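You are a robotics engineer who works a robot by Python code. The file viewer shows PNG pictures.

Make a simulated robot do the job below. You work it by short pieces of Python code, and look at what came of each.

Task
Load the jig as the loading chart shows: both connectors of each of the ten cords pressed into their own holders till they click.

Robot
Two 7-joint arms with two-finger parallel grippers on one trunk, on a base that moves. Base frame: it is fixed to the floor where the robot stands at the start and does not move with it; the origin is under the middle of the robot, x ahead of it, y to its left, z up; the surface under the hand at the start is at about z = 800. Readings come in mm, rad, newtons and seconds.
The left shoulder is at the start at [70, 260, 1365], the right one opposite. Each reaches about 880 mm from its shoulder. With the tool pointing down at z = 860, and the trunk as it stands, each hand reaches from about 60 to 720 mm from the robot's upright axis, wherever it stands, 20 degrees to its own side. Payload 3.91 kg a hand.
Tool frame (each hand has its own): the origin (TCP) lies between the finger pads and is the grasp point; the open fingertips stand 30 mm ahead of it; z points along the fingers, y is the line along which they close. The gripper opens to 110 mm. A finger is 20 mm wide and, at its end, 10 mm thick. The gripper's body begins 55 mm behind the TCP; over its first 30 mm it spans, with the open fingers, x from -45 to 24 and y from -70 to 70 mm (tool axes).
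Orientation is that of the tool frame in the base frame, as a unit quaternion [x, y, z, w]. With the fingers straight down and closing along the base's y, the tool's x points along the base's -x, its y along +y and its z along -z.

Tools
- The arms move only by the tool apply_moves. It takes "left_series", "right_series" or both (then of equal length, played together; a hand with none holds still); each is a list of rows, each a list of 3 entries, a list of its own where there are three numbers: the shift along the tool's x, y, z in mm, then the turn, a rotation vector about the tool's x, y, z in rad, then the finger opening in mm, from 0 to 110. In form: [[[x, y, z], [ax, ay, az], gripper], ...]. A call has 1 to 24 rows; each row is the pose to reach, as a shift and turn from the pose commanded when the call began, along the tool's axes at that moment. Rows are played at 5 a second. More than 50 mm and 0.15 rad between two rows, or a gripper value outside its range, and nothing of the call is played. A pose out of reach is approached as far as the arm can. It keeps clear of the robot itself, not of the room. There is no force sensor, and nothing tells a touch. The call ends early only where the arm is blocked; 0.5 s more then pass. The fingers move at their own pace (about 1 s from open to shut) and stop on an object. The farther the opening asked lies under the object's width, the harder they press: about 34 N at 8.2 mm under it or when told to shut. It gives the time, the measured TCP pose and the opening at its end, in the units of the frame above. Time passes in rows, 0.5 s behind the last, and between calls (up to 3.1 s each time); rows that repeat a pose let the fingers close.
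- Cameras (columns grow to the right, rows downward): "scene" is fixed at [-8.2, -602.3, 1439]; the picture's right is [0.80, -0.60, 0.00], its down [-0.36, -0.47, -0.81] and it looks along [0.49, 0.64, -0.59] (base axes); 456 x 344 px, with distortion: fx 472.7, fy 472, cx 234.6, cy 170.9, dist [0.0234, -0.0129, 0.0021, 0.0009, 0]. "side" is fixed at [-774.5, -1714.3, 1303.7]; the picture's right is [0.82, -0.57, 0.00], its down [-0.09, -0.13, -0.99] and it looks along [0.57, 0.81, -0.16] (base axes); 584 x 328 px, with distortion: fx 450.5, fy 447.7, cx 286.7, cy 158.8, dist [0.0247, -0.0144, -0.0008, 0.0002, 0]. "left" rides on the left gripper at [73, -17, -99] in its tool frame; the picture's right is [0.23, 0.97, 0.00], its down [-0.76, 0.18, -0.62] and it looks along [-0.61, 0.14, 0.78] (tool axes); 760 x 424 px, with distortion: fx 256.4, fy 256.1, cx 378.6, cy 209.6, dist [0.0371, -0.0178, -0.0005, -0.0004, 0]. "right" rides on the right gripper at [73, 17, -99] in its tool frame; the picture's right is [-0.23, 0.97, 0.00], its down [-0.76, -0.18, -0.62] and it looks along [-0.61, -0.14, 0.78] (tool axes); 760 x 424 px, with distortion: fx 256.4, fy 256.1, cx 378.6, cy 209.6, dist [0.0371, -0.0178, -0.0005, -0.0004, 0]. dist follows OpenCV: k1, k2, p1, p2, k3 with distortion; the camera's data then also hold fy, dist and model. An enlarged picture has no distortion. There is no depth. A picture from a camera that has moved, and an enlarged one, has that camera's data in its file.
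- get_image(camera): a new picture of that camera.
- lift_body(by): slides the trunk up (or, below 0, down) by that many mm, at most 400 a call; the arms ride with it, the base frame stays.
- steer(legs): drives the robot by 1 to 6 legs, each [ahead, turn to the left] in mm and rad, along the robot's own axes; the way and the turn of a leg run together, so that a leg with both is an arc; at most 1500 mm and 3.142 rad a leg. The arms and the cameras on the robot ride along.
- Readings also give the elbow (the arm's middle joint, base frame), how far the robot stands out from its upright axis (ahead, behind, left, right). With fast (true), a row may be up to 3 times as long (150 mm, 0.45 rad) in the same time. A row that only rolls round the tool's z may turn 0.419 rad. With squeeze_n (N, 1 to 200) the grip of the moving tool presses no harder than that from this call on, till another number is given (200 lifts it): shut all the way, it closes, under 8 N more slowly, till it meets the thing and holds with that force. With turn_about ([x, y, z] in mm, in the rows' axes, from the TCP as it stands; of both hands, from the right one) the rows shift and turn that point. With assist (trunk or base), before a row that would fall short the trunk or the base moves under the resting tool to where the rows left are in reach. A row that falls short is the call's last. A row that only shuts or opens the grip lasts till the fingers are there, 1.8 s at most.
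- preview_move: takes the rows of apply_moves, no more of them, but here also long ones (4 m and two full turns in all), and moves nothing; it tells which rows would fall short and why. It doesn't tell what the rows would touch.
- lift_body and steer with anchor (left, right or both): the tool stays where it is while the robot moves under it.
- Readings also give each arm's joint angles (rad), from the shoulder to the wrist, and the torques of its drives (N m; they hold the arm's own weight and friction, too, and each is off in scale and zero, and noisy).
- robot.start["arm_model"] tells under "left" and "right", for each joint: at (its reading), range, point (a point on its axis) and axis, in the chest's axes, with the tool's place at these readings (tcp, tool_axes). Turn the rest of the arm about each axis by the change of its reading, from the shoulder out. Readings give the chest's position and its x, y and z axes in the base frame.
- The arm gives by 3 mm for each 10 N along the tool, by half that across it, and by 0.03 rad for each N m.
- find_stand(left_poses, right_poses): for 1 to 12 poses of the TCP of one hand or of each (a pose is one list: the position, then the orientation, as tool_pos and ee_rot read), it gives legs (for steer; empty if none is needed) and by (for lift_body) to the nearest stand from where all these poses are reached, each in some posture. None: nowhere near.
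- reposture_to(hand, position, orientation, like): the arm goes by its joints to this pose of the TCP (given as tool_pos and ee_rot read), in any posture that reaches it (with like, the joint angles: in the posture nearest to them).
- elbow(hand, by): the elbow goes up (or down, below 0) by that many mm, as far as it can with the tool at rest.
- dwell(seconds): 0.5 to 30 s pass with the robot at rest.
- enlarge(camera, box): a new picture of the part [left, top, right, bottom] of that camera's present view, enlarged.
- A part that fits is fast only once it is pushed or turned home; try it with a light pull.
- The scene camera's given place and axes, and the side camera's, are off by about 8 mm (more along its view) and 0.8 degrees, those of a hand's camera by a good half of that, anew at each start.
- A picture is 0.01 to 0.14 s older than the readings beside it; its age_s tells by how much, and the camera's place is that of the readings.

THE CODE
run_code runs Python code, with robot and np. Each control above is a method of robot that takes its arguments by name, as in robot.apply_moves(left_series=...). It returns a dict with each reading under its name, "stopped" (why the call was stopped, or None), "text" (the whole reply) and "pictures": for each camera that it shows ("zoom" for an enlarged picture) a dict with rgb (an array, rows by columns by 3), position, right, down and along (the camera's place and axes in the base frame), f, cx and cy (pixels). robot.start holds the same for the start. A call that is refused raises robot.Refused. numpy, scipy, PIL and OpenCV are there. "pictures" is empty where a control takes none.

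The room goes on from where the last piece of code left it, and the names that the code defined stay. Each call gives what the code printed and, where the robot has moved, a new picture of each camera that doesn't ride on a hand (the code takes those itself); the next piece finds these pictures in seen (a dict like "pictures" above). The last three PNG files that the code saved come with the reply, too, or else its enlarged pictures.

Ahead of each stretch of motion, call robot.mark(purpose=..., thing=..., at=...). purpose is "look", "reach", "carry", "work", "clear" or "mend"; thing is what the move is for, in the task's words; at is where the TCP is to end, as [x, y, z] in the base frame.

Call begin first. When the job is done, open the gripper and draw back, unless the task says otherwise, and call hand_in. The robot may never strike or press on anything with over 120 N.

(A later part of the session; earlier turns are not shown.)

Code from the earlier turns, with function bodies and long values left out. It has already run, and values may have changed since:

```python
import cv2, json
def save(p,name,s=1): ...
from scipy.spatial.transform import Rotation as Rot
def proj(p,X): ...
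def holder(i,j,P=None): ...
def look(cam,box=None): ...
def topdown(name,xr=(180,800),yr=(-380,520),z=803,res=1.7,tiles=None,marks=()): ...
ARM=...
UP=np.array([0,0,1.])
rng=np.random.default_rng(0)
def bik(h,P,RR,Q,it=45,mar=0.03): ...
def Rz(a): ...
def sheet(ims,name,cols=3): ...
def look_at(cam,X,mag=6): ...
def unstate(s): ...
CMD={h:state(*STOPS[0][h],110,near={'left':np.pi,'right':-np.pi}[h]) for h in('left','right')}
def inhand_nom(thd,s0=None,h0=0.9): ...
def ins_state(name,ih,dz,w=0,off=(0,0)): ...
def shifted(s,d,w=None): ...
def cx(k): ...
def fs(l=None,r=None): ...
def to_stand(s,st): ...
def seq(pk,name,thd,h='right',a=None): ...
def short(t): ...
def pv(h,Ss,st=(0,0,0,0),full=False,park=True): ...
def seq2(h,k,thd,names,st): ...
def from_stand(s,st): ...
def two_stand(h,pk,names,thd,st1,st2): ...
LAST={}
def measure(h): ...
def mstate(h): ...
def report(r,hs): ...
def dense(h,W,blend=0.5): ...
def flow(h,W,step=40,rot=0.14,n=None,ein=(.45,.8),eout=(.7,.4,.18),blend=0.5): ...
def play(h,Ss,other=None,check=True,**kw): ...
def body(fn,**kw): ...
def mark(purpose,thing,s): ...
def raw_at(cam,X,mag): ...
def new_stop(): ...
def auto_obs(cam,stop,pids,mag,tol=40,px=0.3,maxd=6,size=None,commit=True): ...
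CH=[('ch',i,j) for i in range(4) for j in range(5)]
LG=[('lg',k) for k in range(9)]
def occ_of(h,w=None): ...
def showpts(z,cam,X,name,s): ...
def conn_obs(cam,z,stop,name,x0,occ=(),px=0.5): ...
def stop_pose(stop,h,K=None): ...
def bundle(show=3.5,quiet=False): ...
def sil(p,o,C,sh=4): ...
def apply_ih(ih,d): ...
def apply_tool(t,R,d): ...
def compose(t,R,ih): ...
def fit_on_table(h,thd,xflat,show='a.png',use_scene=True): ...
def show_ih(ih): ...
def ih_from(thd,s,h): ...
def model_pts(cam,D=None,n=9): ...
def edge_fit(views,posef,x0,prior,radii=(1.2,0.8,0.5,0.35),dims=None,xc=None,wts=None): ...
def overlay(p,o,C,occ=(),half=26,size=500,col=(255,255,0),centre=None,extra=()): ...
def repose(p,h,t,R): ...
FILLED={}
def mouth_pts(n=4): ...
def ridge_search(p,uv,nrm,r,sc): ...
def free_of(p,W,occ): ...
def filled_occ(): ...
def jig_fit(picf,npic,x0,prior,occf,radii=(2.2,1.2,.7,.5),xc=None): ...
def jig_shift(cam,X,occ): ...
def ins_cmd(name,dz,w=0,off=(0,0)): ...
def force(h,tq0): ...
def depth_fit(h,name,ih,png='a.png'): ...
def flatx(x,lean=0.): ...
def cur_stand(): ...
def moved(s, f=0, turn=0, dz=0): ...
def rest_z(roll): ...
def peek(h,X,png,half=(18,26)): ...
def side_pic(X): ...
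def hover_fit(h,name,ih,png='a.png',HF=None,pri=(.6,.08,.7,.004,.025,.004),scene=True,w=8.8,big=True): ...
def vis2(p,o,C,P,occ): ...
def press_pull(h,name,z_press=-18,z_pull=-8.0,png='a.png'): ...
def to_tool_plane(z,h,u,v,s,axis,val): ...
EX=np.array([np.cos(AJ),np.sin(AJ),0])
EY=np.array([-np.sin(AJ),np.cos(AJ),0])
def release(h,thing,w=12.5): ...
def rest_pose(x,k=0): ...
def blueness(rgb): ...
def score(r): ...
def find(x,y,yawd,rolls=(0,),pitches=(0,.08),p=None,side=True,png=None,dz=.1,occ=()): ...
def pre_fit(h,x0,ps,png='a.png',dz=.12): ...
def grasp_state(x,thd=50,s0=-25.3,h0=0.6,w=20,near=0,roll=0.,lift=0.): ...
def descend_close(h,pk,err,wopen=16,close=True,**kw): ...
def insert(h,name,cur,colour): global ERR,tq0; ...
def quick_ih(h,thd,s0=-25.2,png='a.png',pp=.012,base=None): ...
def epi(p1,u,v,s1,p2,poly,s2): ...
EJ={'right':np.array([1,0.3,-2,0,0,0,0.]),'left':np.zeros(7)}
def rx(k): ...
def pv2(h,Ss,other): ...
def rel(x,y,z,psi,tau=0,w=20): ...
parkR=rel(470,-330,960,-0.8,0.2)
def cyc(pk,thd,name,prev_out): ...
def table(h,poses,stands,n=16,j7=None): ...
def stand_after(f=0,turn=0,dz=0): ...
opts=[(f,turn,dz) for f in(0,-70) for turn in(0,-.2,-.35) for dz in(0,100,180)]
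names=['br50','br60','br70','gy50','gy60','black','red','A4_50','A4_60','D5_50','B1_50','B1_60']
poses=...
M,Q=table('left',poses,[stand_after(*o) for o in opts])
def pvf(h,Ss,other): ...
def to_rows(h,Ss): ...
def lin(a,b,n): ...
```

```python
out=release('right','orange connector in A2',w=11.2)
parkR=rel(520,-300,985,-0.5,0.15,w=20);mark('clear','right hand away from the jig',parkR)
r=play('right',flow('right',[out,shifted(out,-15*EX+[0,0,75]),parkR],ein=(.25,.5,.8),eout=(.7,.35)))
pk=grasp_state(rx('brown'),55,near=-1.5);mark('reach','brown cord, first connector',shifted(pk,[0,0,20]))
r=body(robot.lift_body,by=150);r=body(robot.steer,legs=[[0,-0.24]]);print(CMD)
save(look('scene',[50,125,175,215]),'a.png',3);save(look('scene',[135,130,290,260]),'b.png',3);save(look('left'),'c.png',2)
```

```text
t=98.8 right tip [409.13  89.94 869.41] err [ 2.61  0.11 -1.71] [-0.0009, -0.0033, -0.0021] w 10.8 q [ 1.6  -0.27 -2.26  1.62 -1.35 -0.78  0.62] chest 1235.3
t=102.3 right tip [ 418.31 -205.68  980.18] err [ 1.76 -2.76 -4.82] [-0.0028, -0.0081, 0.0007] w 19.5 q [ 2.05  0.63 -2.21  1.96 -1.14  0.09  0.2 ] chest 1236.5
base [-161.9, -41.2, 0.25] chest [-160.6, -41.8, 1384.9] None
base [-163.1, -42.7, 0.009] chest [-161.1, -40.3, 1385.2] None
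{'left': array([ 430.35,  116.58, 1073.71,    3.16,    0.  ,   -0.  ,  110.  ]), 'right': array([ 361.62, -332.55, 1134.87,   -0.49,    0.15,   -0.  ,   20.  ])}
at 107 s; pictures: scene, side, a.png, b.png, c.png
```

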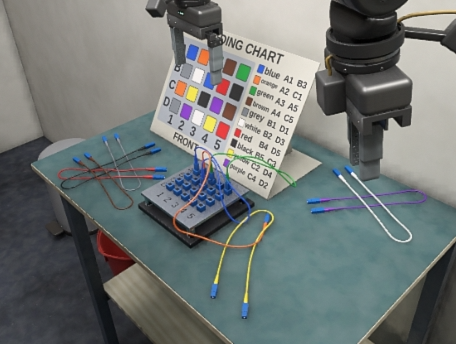

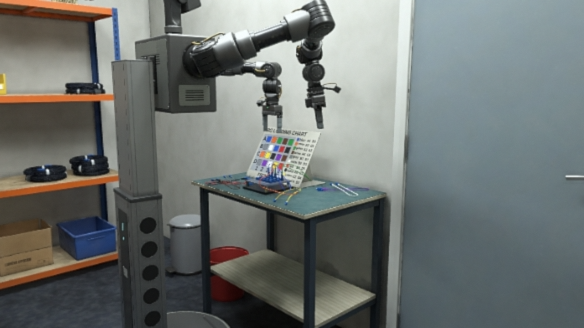

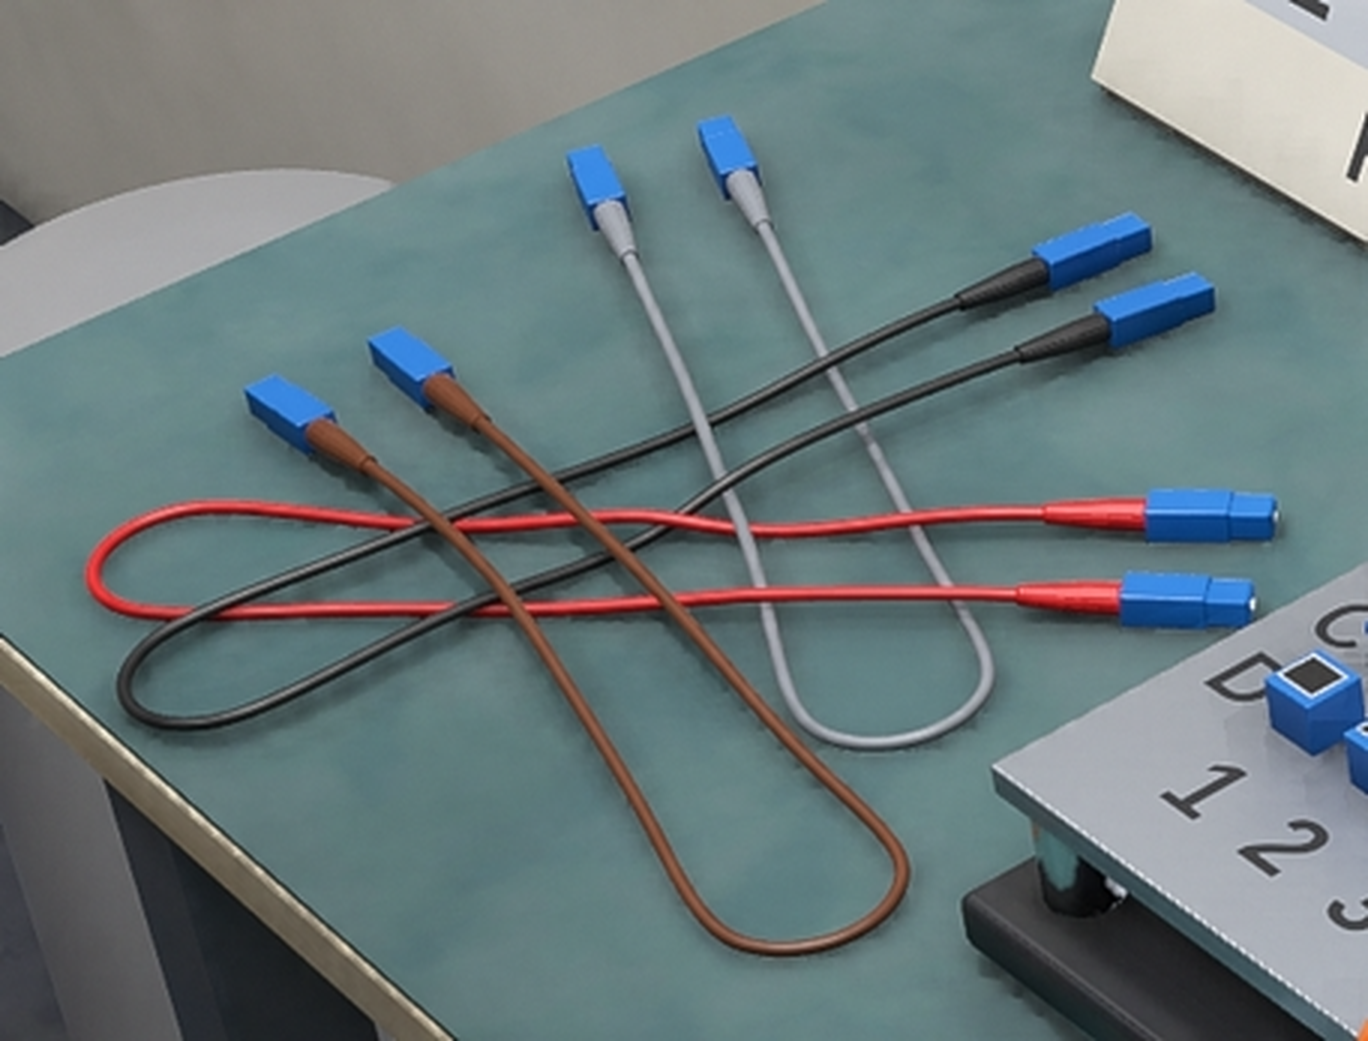

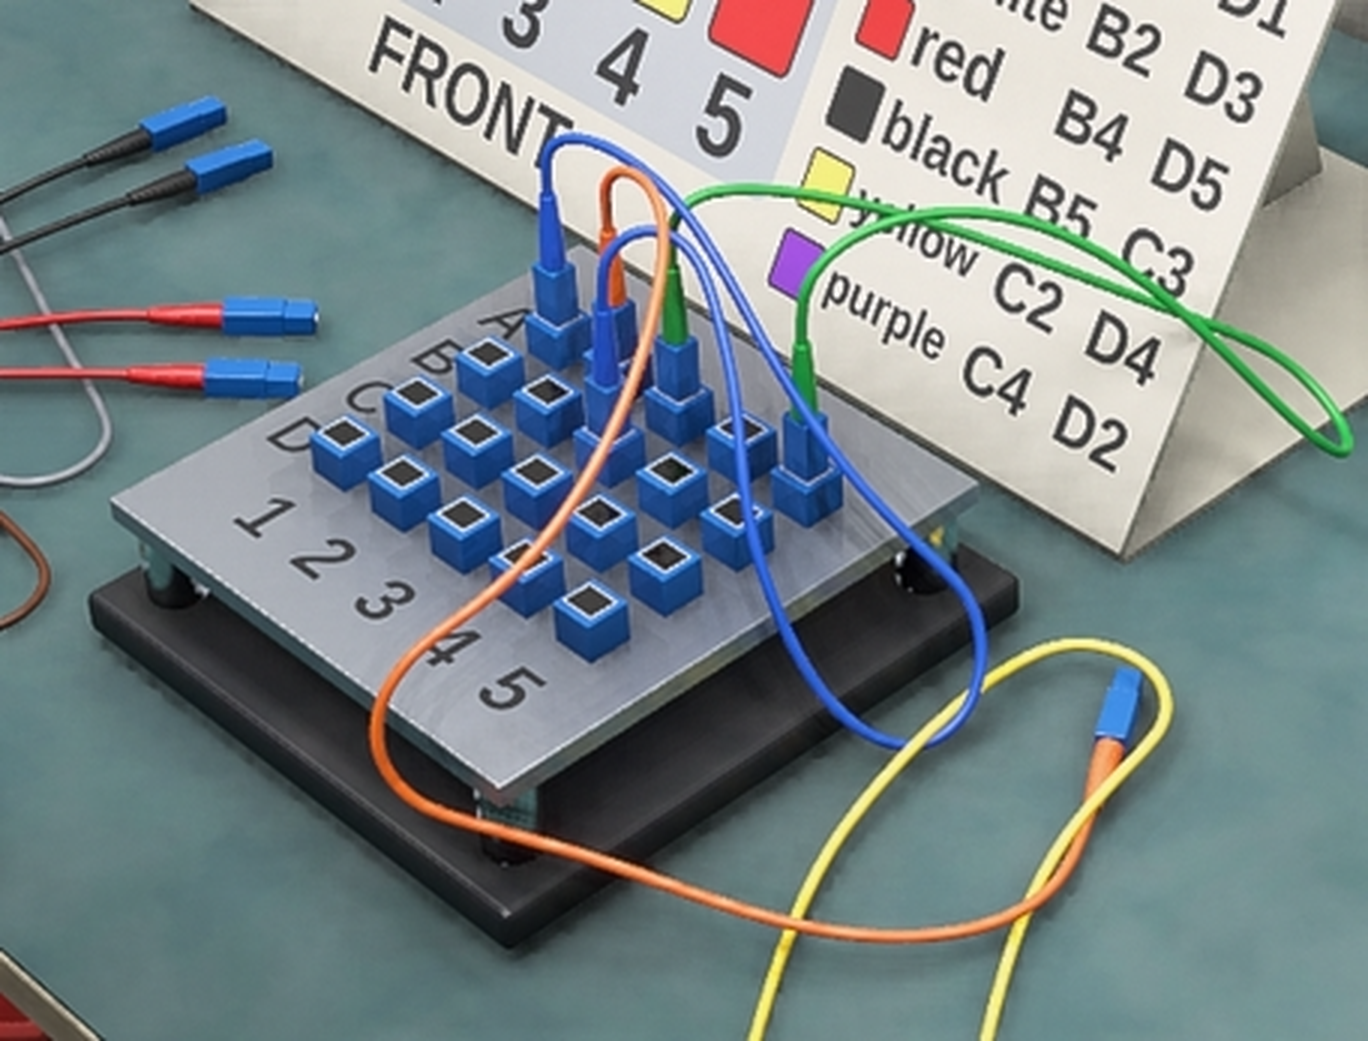

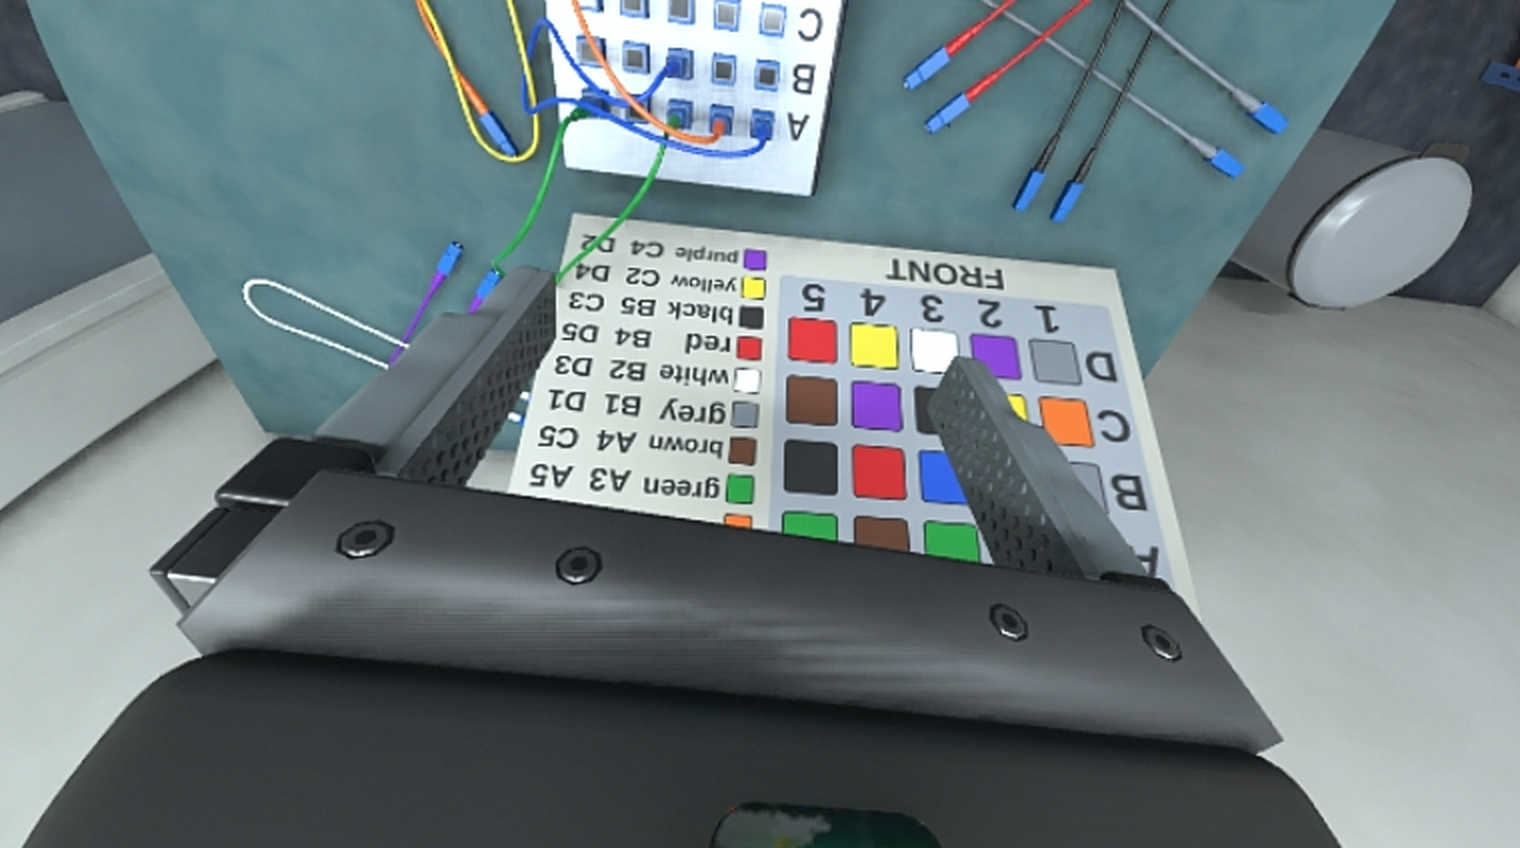

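```python
st=new_stop()
auto_obs('left',st,CH,1.8);auto_obs('left',st,LG,3)
br1,ps=find(271,414,90,png='c.png')
pk=grasp_state(br1,52,near=-1.5);pre=shifted(pk,[0,0,22])
mark('reach','brown cord, first connector',pre)
Ss=flow('left',[shifted(pk,[0,0,75],22),pre],rot=0.145);print(len(Ss))
r=play('left',Ss)
br1,err=pre_fit('left',br1,ps)
```

```text
left 9 [((1, 3), [-0.1, -0.6]), ((1, 4), [-0.4, -0.9]), ((2, 0), [0.3, 0.4]), ((2, 3), [-0.1, -0.6]), ((2, 4), [-0.2, -0.4]), ((3, 0), [-0.0, -0.4]), ((3, 2), [-1.7, 3.0]), ((3, 3), [-0.2, -0.5]), ((3, 4), [-0.2, -0.7])]
left 7 [((2,), [-0.5, -1.0]), ((3,), [-0.5, -1.6]), ((4,), [-0.4, -1.1]), ((5,), [-0.4, -1.1]), ((6,), [0.0, -1.2]), ((7,), [-0.3, -1.1]), ((8,), [-0.4, -1.1])]
conn [270.23 410.25] yaw 92.9 dz -0.1 pitch 3.7 roll -0.3 [129, 134] 0.31
36
t=114.8 left tip [273.46 391.86 826.03] err [ 2.42 -2.14 -3.39] [0.001, 0.0006, -0.0018] w 19.8 q [ 1.29  0.43 -2.35  1.45 -1.23 -0.4  -1.88] chest 1378.6
conn [270.21 410.17] yaw 92.9 dz -0.1 pitch 4.0 roll -0.7 tool corr [-0.27  0.17  0.73] [133, 131] 0.28
err [ 2.15 -1.97 -2.66] [-0.0041, -0.0017, -0.0025]
at 115 s; pictures: scene, side, c.png, a.png
```

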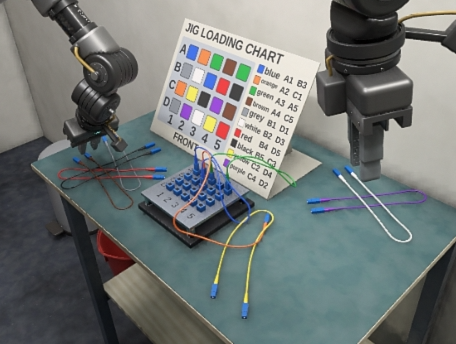

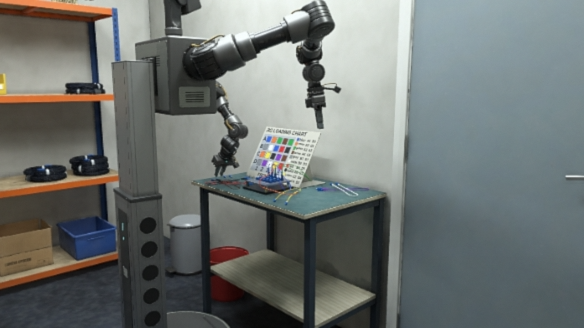

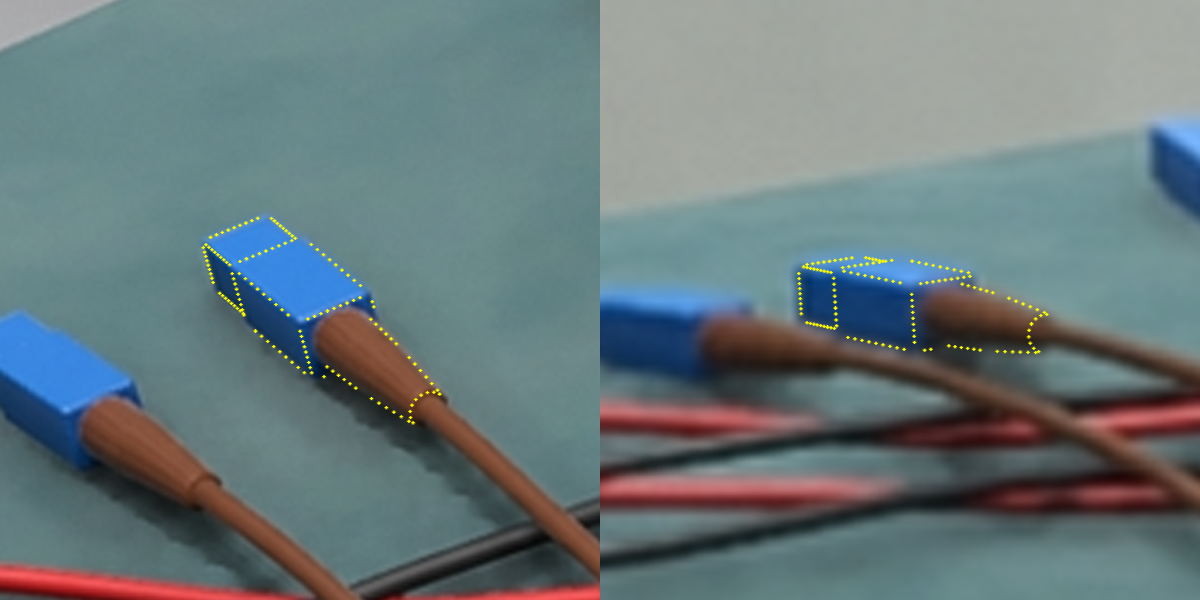

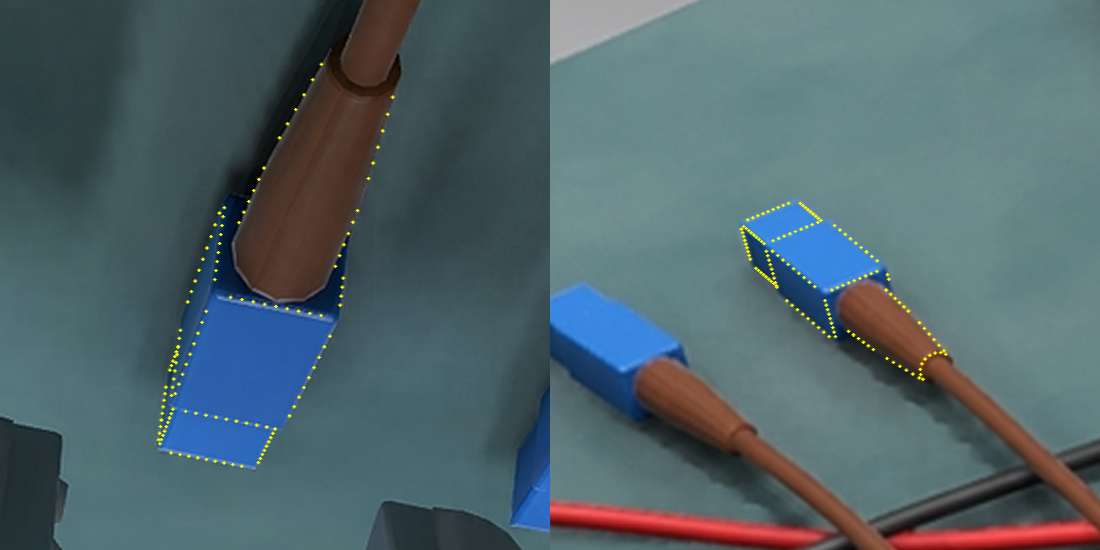

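```python
COL={'orange':(235,120,55),'blue':(50,85,200),'green':(45,175,65),'yellow':(230,220,70),'red':(220,45,50),'purple':(140,60,200),'white':(240,240,240),'brown':(120,70,45),'grey':(140,145,158),'black':(45,45,45)}
def cmask(rgb,name):
    hsv=cv2.cvtColor(rgb,cv2.COLOR_RGB2HSV).astype(float);Hh,Sa,V=hsv[...,0]*2,hsv[...,1]/255,hsv[...,2]/255
    return {'orange':(Hh>12)&(Hh<35)&(Sa>.45)&(V>.55),'blue':(Hh>219)&(Hh<240)&(Sa>.55)&(V>.3),'green':(Hh>110)&(Hh<145)&(Sa>.5),'yellow':(Hh>45)&(Hh<70)&(Sa>.45),'red':((Hh<10)|(Hh>345))&(Sa>.5)&(V>.35),'purple':(Hh>260)&(Hh<295)&(Sa>.4),'brown':(Hh>8)&(Hh<32)&(Sa>.35)&(V<.6),'white':(Sa<.08)&(V>.85),'black':(Sa<.2)&(V<.28),'grey':(Sa<.2)&(Sa>.05)&(Hh>200)&(Hh<250)&(V>.4)&(V<.75)}[name]
def jigc(X): d=np.atleast_2d(X)-holder(0,0);return np.stack([-d@EX/24,-d@EY/24+1,d[:,2]],1)   # row (0=A), column, height over the mouths
def carve(names,png='a.png',c=None,half=(130,150),zr=(800,975),extra=()):
    c=holder(1.5,2) if c is None else np.array(c,float)
    ps_=[look_at('scene',c+[0,0,15],3),look_at('side',c+[0,0,25],6)]+list(extra)
    g=np.mgrid[-half[0]:half[0]:2.,-half[1]:half[1]:2.,zr[0]:zr[1]:2.].reshape(3,-1).T;P=c*[1,1,0]+g[:,:1]*EX+g[:,1:2]*EY+g[:,2:]*UP
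    UV=[np.round(proj(p,P)).astype(int) for p in ps_];k=3;W=int(2*half[1]*k);top=np.full((int(2*half[0]*k),W,3),90,np.uint8);fr=np.full((int(2*half[0]*k),W,3),90,np.uint8)
    def T(X): d=X-c;return int((half[1]-d@EY)*k),int((half[0]-d@EX)*k)
    def F(X): d=X-c;return int((half[1]-d@EY)*k),int((1020-X[2])*k)
    for i in range(4):
        for j in range(5):
            u,v=T(holder(i,j));cv2.rectangle(top,(u-6*k,v-6*k),(u+6*k,v+6*k),(200,200,200),-1 if 'ABCD'[i]+str(j+1) in FILLED else 1);u,v=F(holder(i,j));cv2.rectangle(fr,(u-6*k,v),(u+6*k,v+12*k),(200,200,200),1)
    for z in range(800,1000,20): cv2.putText(fr,str(z),(2,int((1020-z)*k)),0,.5,(255,255,255),1)
    for nm in names:
        ok=np.ones(len(P),bool)
        for p,uv in zip(ps_,UV):
            m=cmask(p['rgb'],nm);Hh,Ww=m.shape;ins=(uv[:,0]>=0)&(uv[:,0]<Ww)&(uv[:,1]>=0)&(uv[:,1]<Hh);ok&=ins&m[np.clip(uv[:,1],0,Hh-1),np.clip(uv[:,0],0,Ww-1)]
        for X in P[ok]: cv2.circle(top,T(X),2,COL[nm],-1);cv2.circle(fr,F(X),2,COL[nm],-1)
    sheet([top,fr],png)
carve(['orange','blue','green','yellow'])
```

```text
at 115 s; pictures: a.png
```

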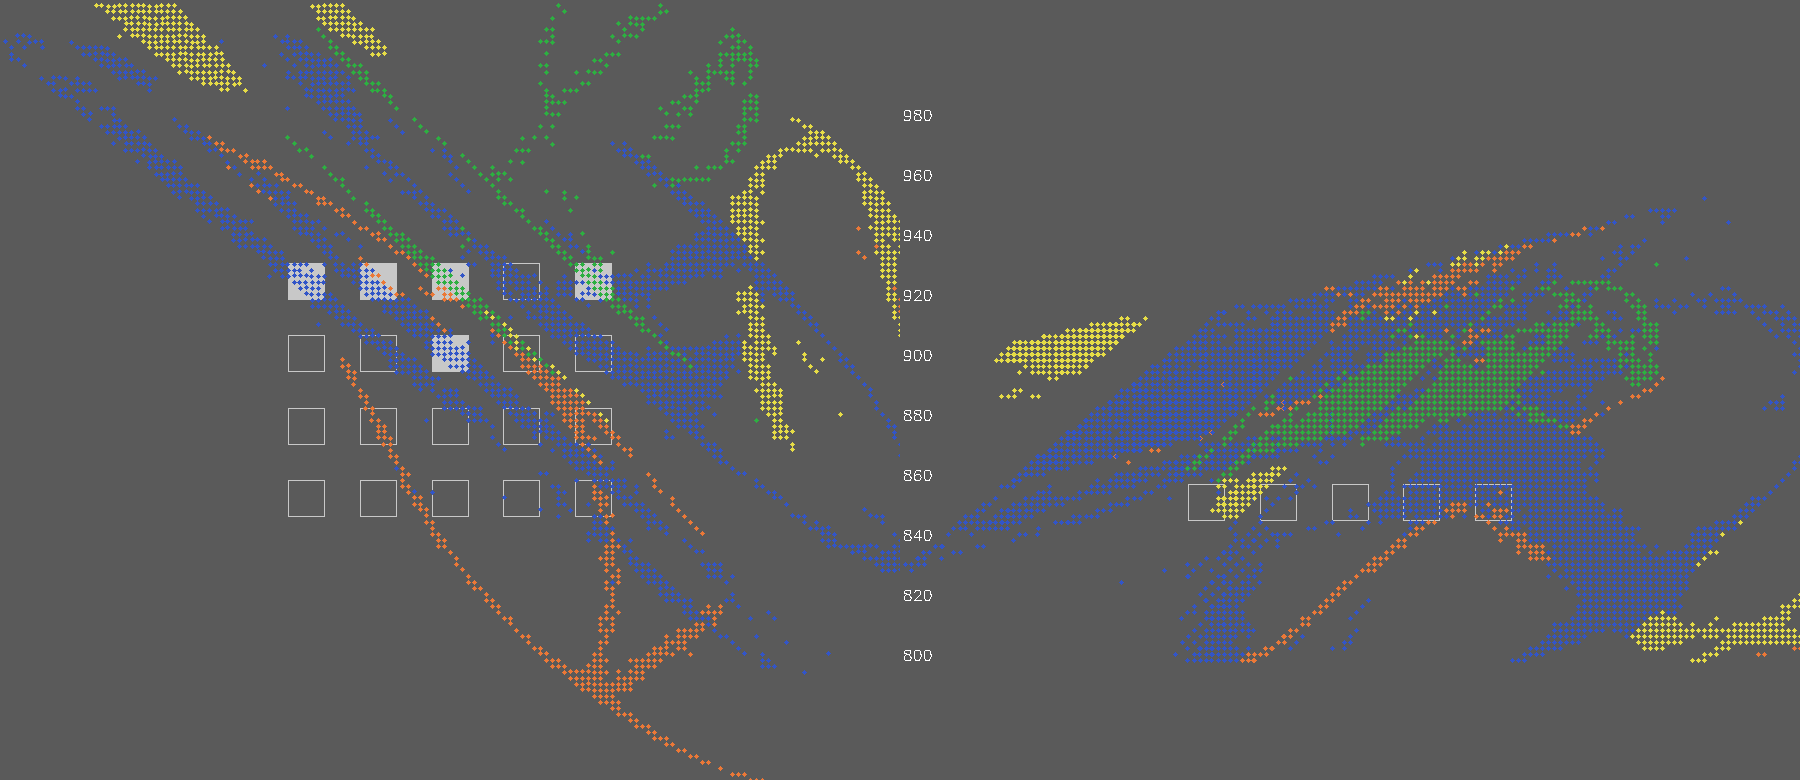

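```python
pk=grasp_state(br1,52,near=-1.5);mark('reach','brown cord, first connector',pk)
r=descend_close('left',pk,err);print((mstate('left')-pk)[:6])
IH=quick_ih('left',52,png='c.png');assert 7.3<r['left_gripper_width']<9
EJ['left']=np.array([1.5,-1,-2,0,0,0,0.])
hov=ins_state('A4',IH,5.5)-EJ['left'];a=CMD['left'];mark('carry','brown cord, first connector',hov)
m1=a+(hov-a)*.55;m1[:3]=[325,215,965];m2=shifted(hov,-72*EX+8*EY+[0,0,60]);m3=shifted(hov,-68*EX+[0,0,2])
r=play('left',flow('left',[shifted(a,[0,-5,75]),m1,m2,m3,hov],eout=(.55,.45,.35,.25,.15)))
IH,cur=hover_fit('left','A4',IH)
```

```text
t=116.4 left tip [270.23 394.98 806.73] err [ 1.35 -0.92 -3.41] [-0.0027, 0.001, 0.0019] w 7.8 q [ 1.23  0.44 -2.29  1.4  -1.23 -0.44 -1.93] chest 1375.5
[-0.79  1.05 -0.75  0.    0.    0.  ]
in hand [64] 0.4 slant 52.45 deg, finger corner s -24.09 h 1.92, nose y 0.00, yaw 0.00 roll 0.02
t=122.0 left tip [414.22  42.22 881.6 ] err [ 0.94 -1.22 -0.67] [-0.001, 0.0015, -0.0006] w 7.8 q [ 1.32 -0.13 -2.42  1.47 -1.04 -1.07  0.38] chest 1375.8
tool corr [-0.39  0.85 -0.79] [-0.0003, 0.0001, -0.0011] [56, 3] 0.34
in hand d [ 0.21 -0.01  0.33] [-0.001, -0.011, -0.002] depth 0.21 [63, 70, 42] 0.42 slant 53.10 deg, finger corner s -24.32 h 1.64, nose y -0.04, yaw -0.09 roll 0.07
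NOSE from A4 ahead -1.28 left 1.06 up 5.64 | tilt about ahead 0.001 left 0.010 up -0.001
at 123 s; pictures: scene, side, c.png, a.png, b.png
```

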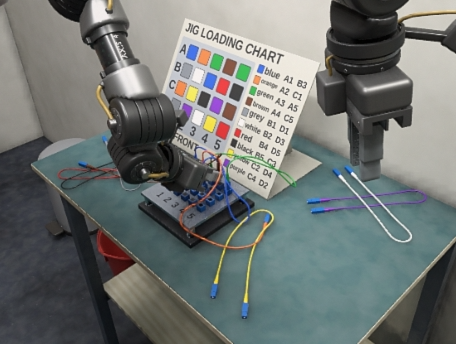

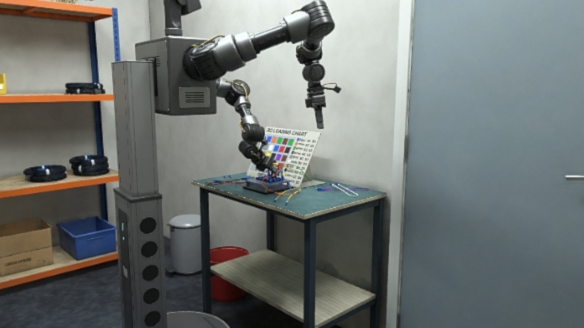

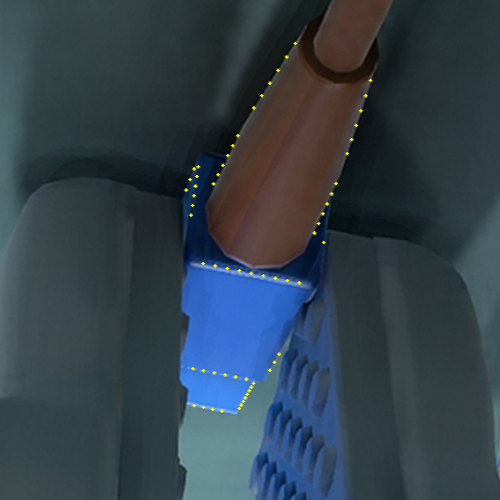

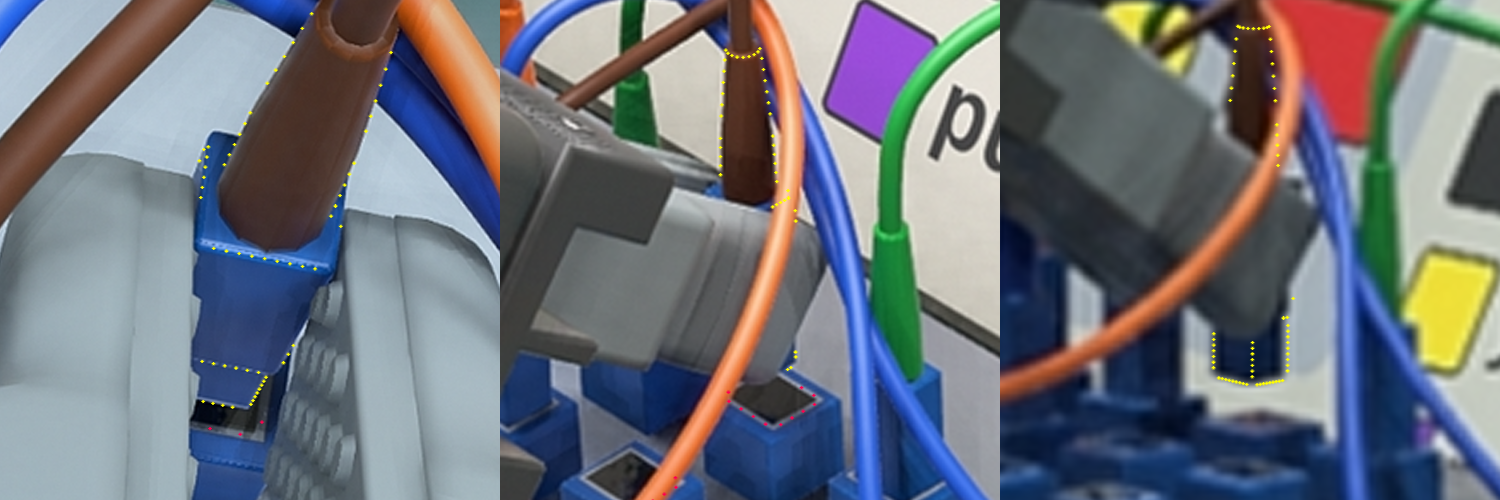

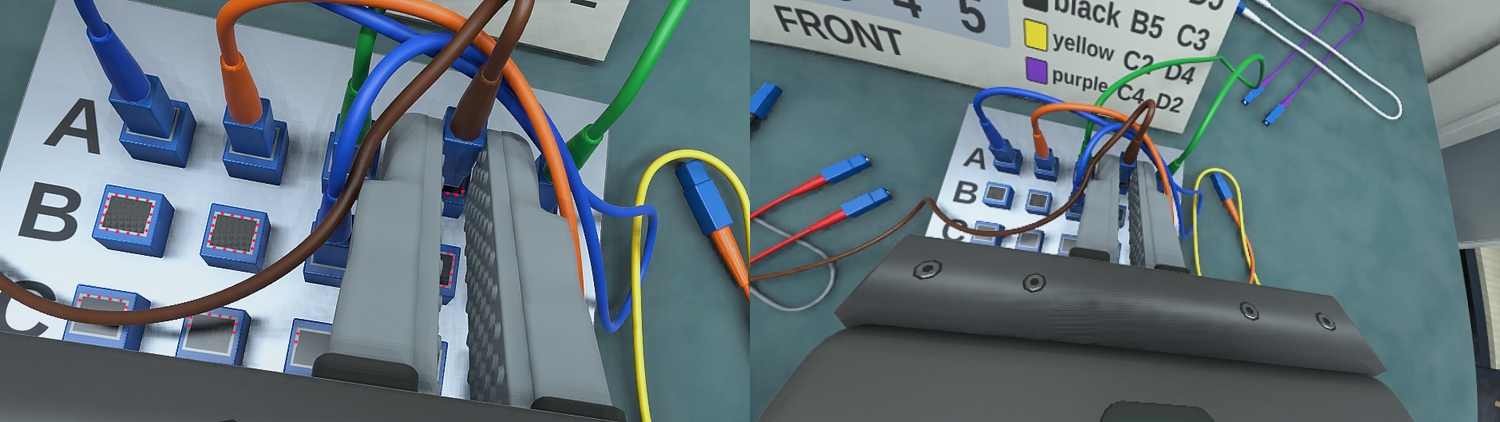

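```python
import inspect
print(insert('left','A4',cur,'brown'))
topdown('c.png',xr=(160,560),yr=(100,560),res=2.2,tiles=[[l,t,l+110,t+83] for t in(110,170,230) for l in(0,95)])
```

```text
t=124.0 left tip [415.53  42.69 872.6 ] err [1.01 0.15 0.5 ] [-0.0019, 0.0128, -0.0013] w 7.8 q [ 1.25 -0.06 -2.32  1.44 -0.98 -1.16  0.2 ] chest 1376.3
force [ 1.48 -2.59 -7.97]
nose from A4 ahead -0.18 left 0.03 up -2.98 | tilt -0.001 -0.012 0.000 [51] 0.35 lag [-0.37 -0.01  1.47]
t=125.8 left tip [415.65  42.63 866.25] err [ 1.13  0.09 -2.34] [-0.0035, 0.0005, -0.001] w 7.8 q [ 1.21 -0.   -2.24  1.44 -0.9  -1.2   0.04] chest 1378.2
force [ 2.64 -4.47  2.  ]
nose from A4 ahead -0.11 left -0.07 up -10.14 | tilt -0.000 0.000 -0.000 [63, 1] 0.26 lag [-0.1  -0.07 -2.14]
SEATED A4
True
at 126 s; pictures: scene, side, b.png, a.png, c.png
```

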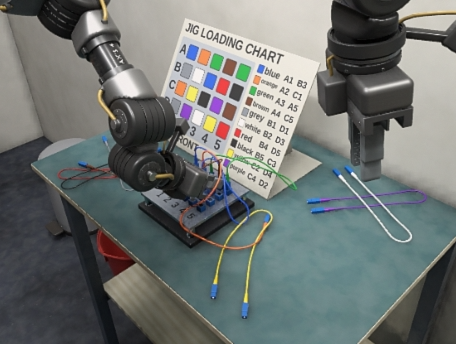

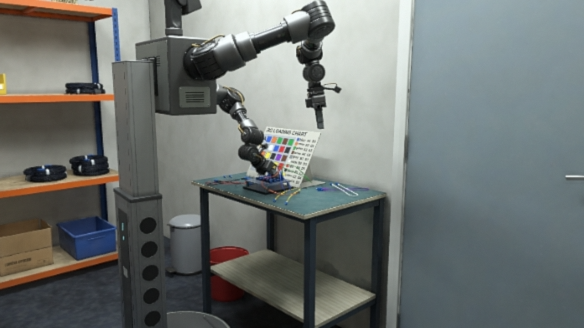

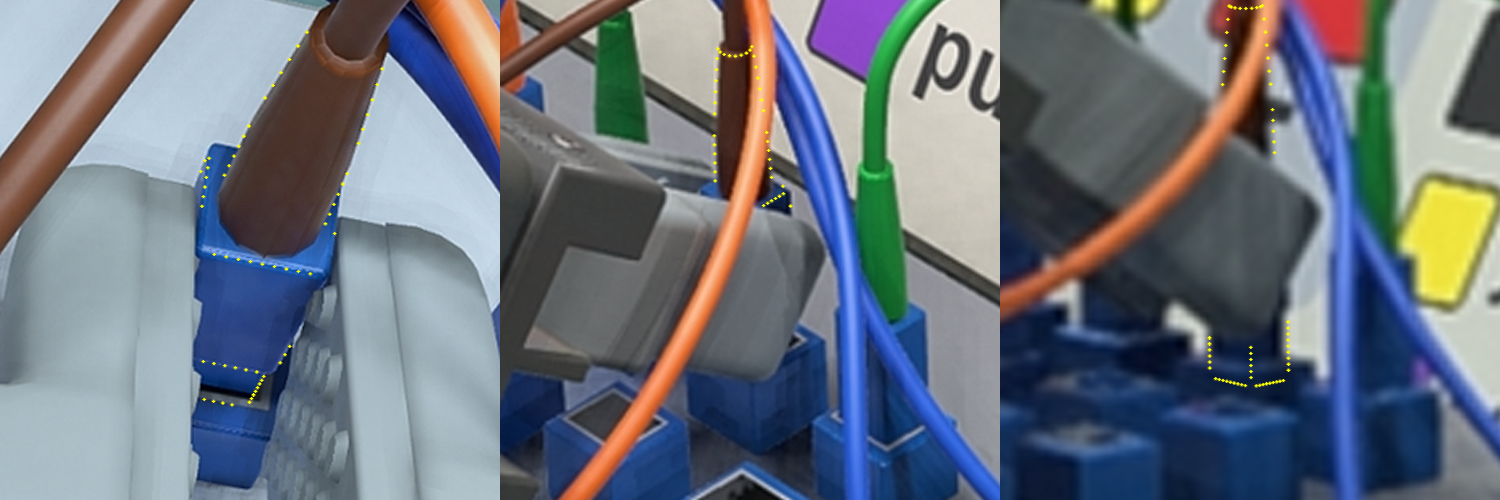

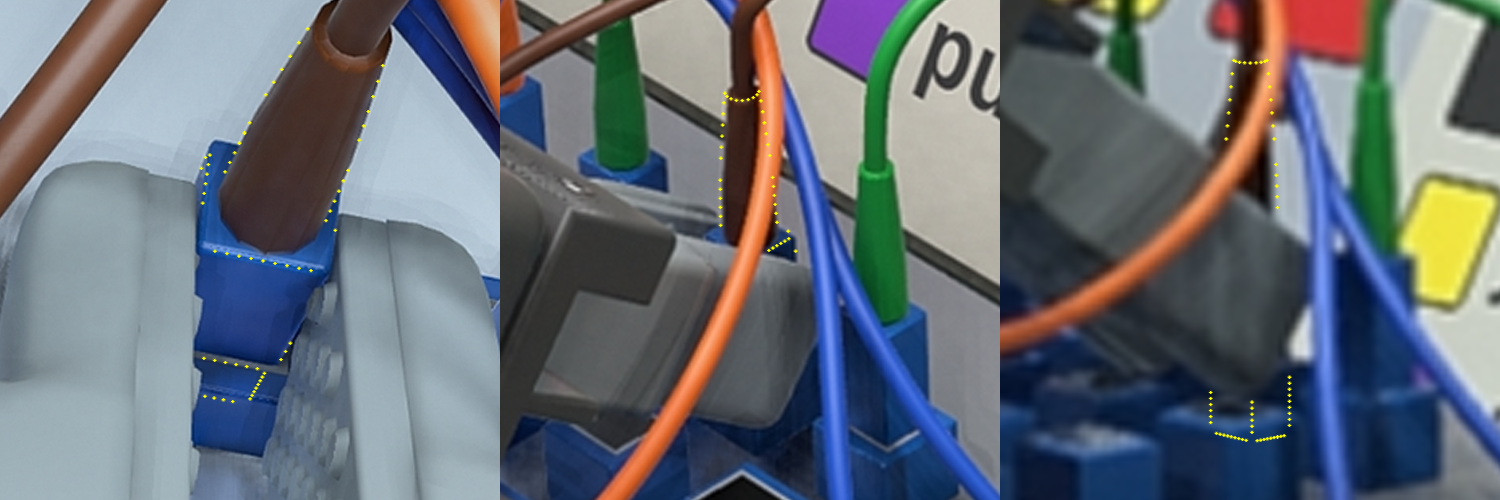

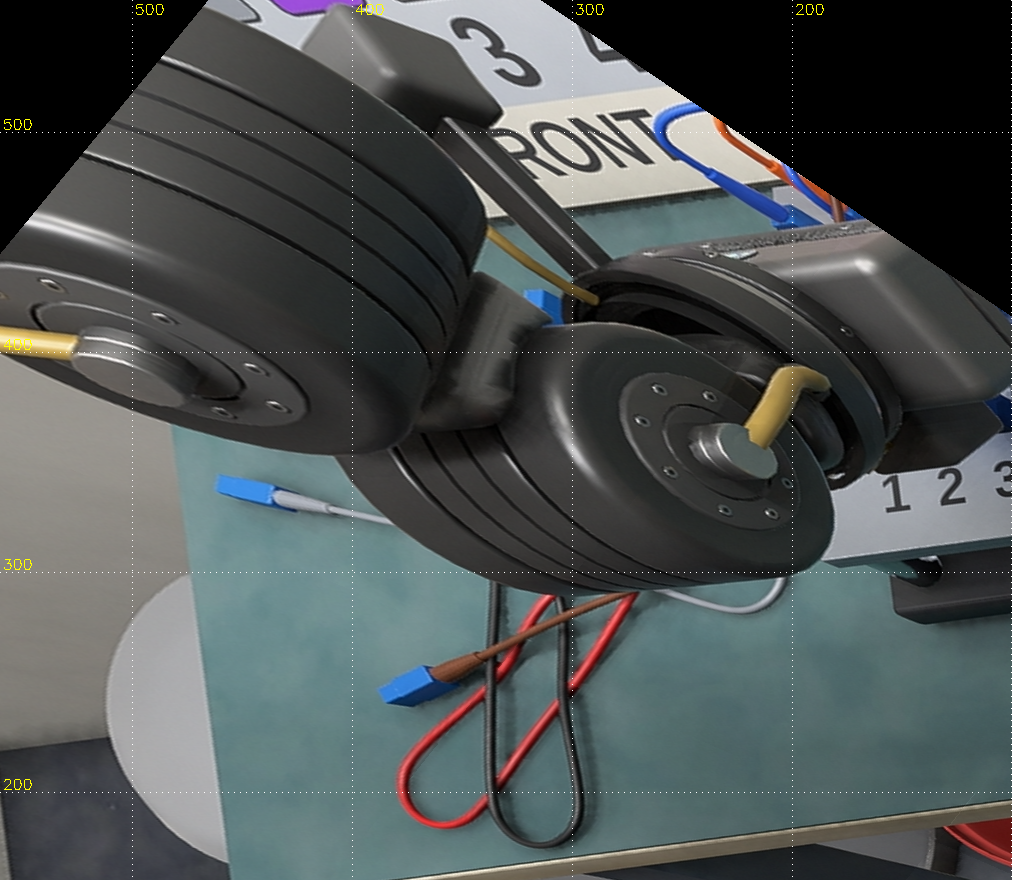

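```python
p=look('left');print(proj(p,[[410,347,803],[410,316,803],[380,235,803]]));save(p,'a.png',1.6)
save(look_at('left',[400,320,803],3.5),'b.png',1.3)
save(look_at('scene',[400,320,803],4),'c.png',2)
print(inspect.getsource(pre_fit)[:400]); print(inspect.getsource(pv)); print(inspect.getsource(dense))
```

```text
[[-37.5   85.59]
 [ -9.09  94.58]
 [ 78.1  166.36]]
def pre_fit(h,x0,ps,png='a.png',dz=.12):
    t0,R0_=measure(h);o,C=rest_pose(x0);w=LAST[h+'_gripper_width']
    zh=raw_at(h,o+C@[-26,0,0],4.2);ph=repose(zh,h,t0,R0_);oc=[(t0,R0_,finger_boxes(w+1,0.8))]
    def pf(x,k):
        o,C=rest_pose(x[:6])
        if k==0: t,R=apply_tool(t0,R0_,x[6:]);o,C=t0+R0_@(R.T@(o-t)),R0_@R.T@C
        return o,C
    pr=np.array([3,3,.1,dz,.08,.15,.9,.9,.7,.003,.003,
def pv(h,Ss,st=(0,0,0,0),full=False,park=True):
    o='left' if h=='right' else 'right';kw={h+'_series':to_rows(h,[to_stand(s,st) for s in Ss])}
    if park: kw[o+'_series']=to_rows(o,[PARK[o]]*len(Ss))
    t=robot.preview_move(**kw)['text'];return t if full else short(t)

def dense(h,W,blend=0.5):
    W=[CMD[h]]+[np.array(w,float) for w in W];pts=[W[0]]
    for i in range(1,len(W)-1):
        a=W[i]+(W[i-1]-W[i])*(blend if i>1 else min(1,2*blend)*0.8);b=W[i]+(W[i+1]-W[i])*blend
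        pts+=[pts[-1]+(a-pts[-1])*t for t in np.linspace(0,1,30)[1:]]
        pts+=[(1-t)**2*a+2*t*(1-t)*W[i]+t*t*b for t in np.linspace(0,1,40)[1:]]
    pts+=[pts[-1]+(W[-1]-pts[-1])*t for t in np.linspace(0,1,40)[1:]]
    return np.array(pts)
at 126 s; pictures: a.png, b.png, c.png
```

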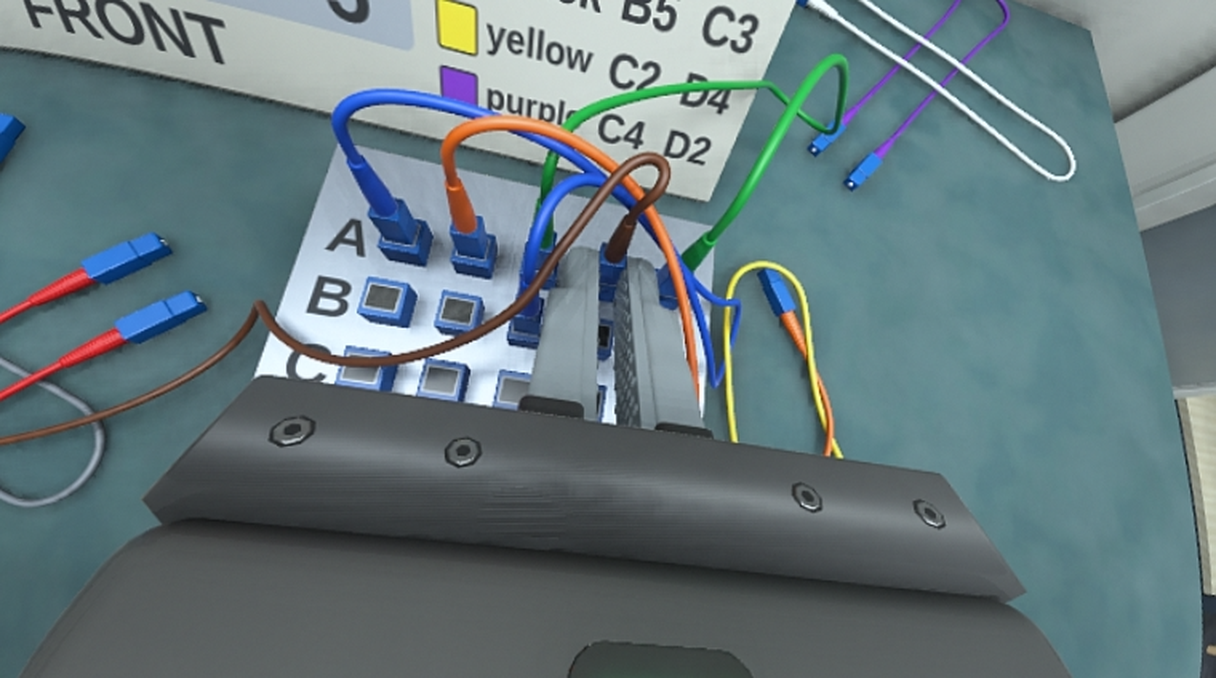

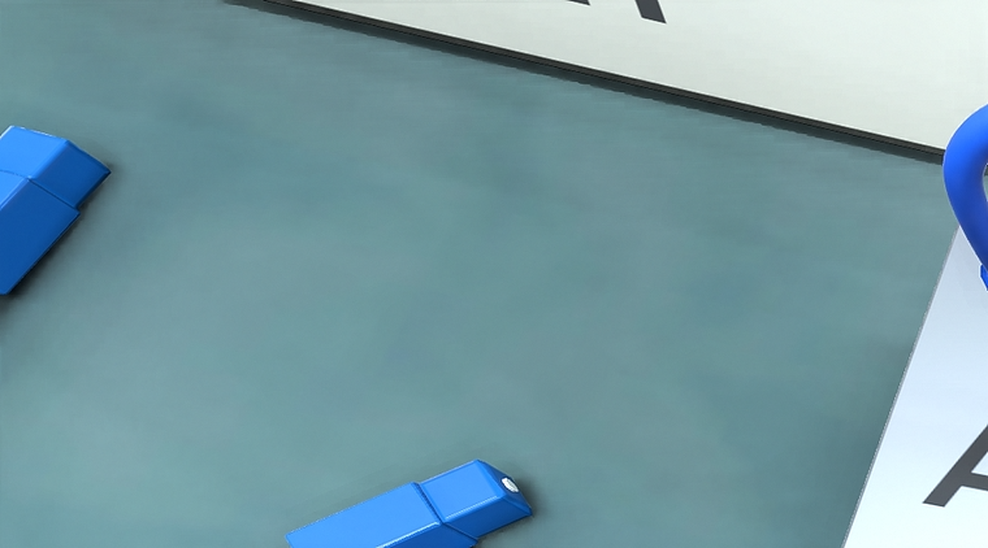

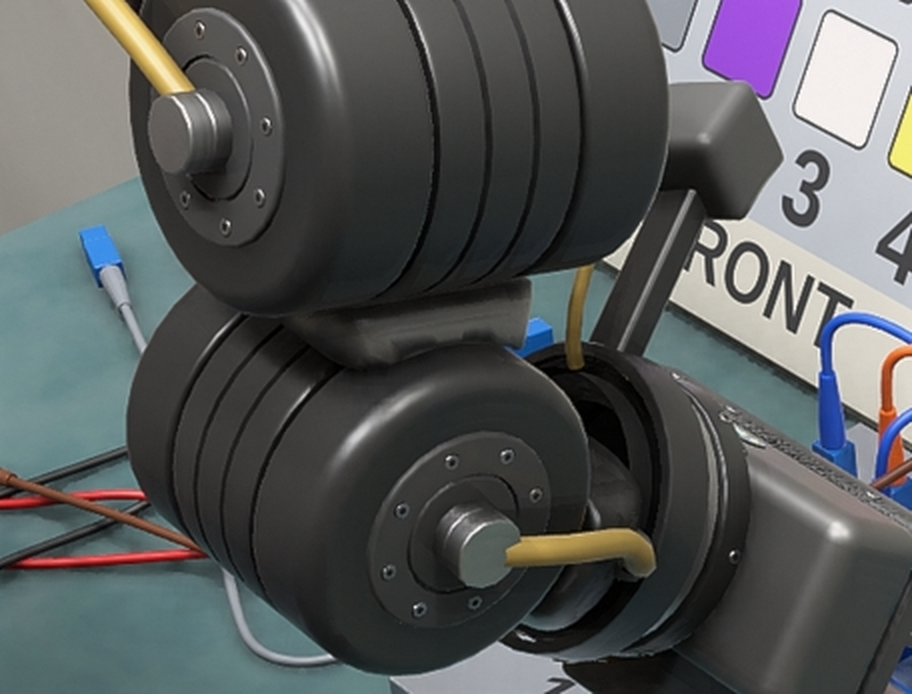

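```python
h='left'
x=np.array([428,347,0.0,0,0.03,0]);pk=grasp_state(x,thd=50,near=3.0);print(pk)
a=shifted(CMD[h],0,12.0);z=unstate(a)[1][:,2];out=shifted(a,-55*z+[0,0,6])
up=shifted(pk,[0,0,55]);mid=(out+up)/2;mid[0]=345;mid[2]=950;mid[6]=20
Ss=flow(h,[out,mid,up,shifted(pk,[0,0,20])],ein=(.25,.5,.8));print(len(Ss));print(pv(h,Ss[::2][-23:]+[Ss[-1]],park=False))
hov=ins_state('B5',inhand_nom(50),5.5);print(hov,holder(1,4))
```

```text
[411.37 347.   807.27   3.14  -0.67   0.    20.  ]
29
L6,7,8,9,13,14,15,16:j6
[394.75  15.63 881.12   0.13   0.87   0.     0.  ] [398.27  16.08 858.61]
at 126 s; pictures: scene, side
```

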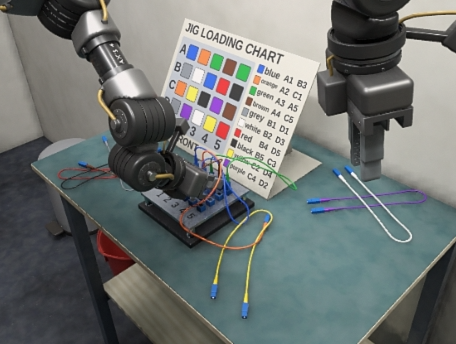

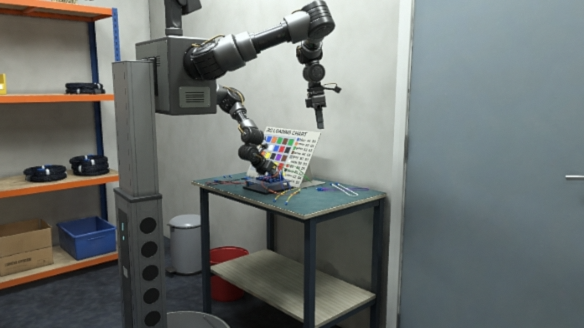

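```python
print(pv(h,Ss[::2][-23:]+[Ss[-1]],park=False,full=True))
for j in robot.start['arm_model']['left'].items(): print(j)
```

```text
left hand would fall short: row 6, 7, 8, 9, 13, 14, 15, 16 (row 6: joint 6 at its end (1 is at the shoulder); short by 17.0 mm and 0.175 rad; another posture of the arm reaches the last pose; with assist the robot looks for a place from which the rows are in reach)
('at', [1.57638, 0.26005, -1.68965, 1.27653, -1.45997, 0.03927, 2.58902])
('range', [[-1.15192, 2.96706], [-0.40143, 2.56563], [-2.56563, 2.56563], [0.03491, 2.51327], [-1.46608, 1.46608], [-2.00713, 2.00713], [-3.00197, 3.00197]])
('point', [[69.7, 187.9, 0.1], [69.7, 260.3, 0.1], [179.4, 289.4, 0.7], [443.3, 327.8, -1.4], [591.6, 148.3, -25.8], [594.2, 149.9, -103.3], [594.2, 149.8, -158.3]])
('axis', [[0.0, -1.0, 0.0001], [-0.0059, 0.0001, 1.0], [-0.9664, -0.2572, -0.0056], [-0.0247, 0.1145, -0.9931], [-0.8505, -0.5244, -0.0393], [-0.5248, 0.8512, -0.0002], [-0.0002, 0.0001, 1.0]])
('slides', [False, False, False, False, False, False, False])
('tcp', [594.3, 149.8, -293.3])
('tool_axes', [[-1.0, 0.0, -0.0002], [0.0, 1.0, -0.0001], [0.0002, -0.0001, -1.0]])
at 126 s; pictures: scene, side
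```

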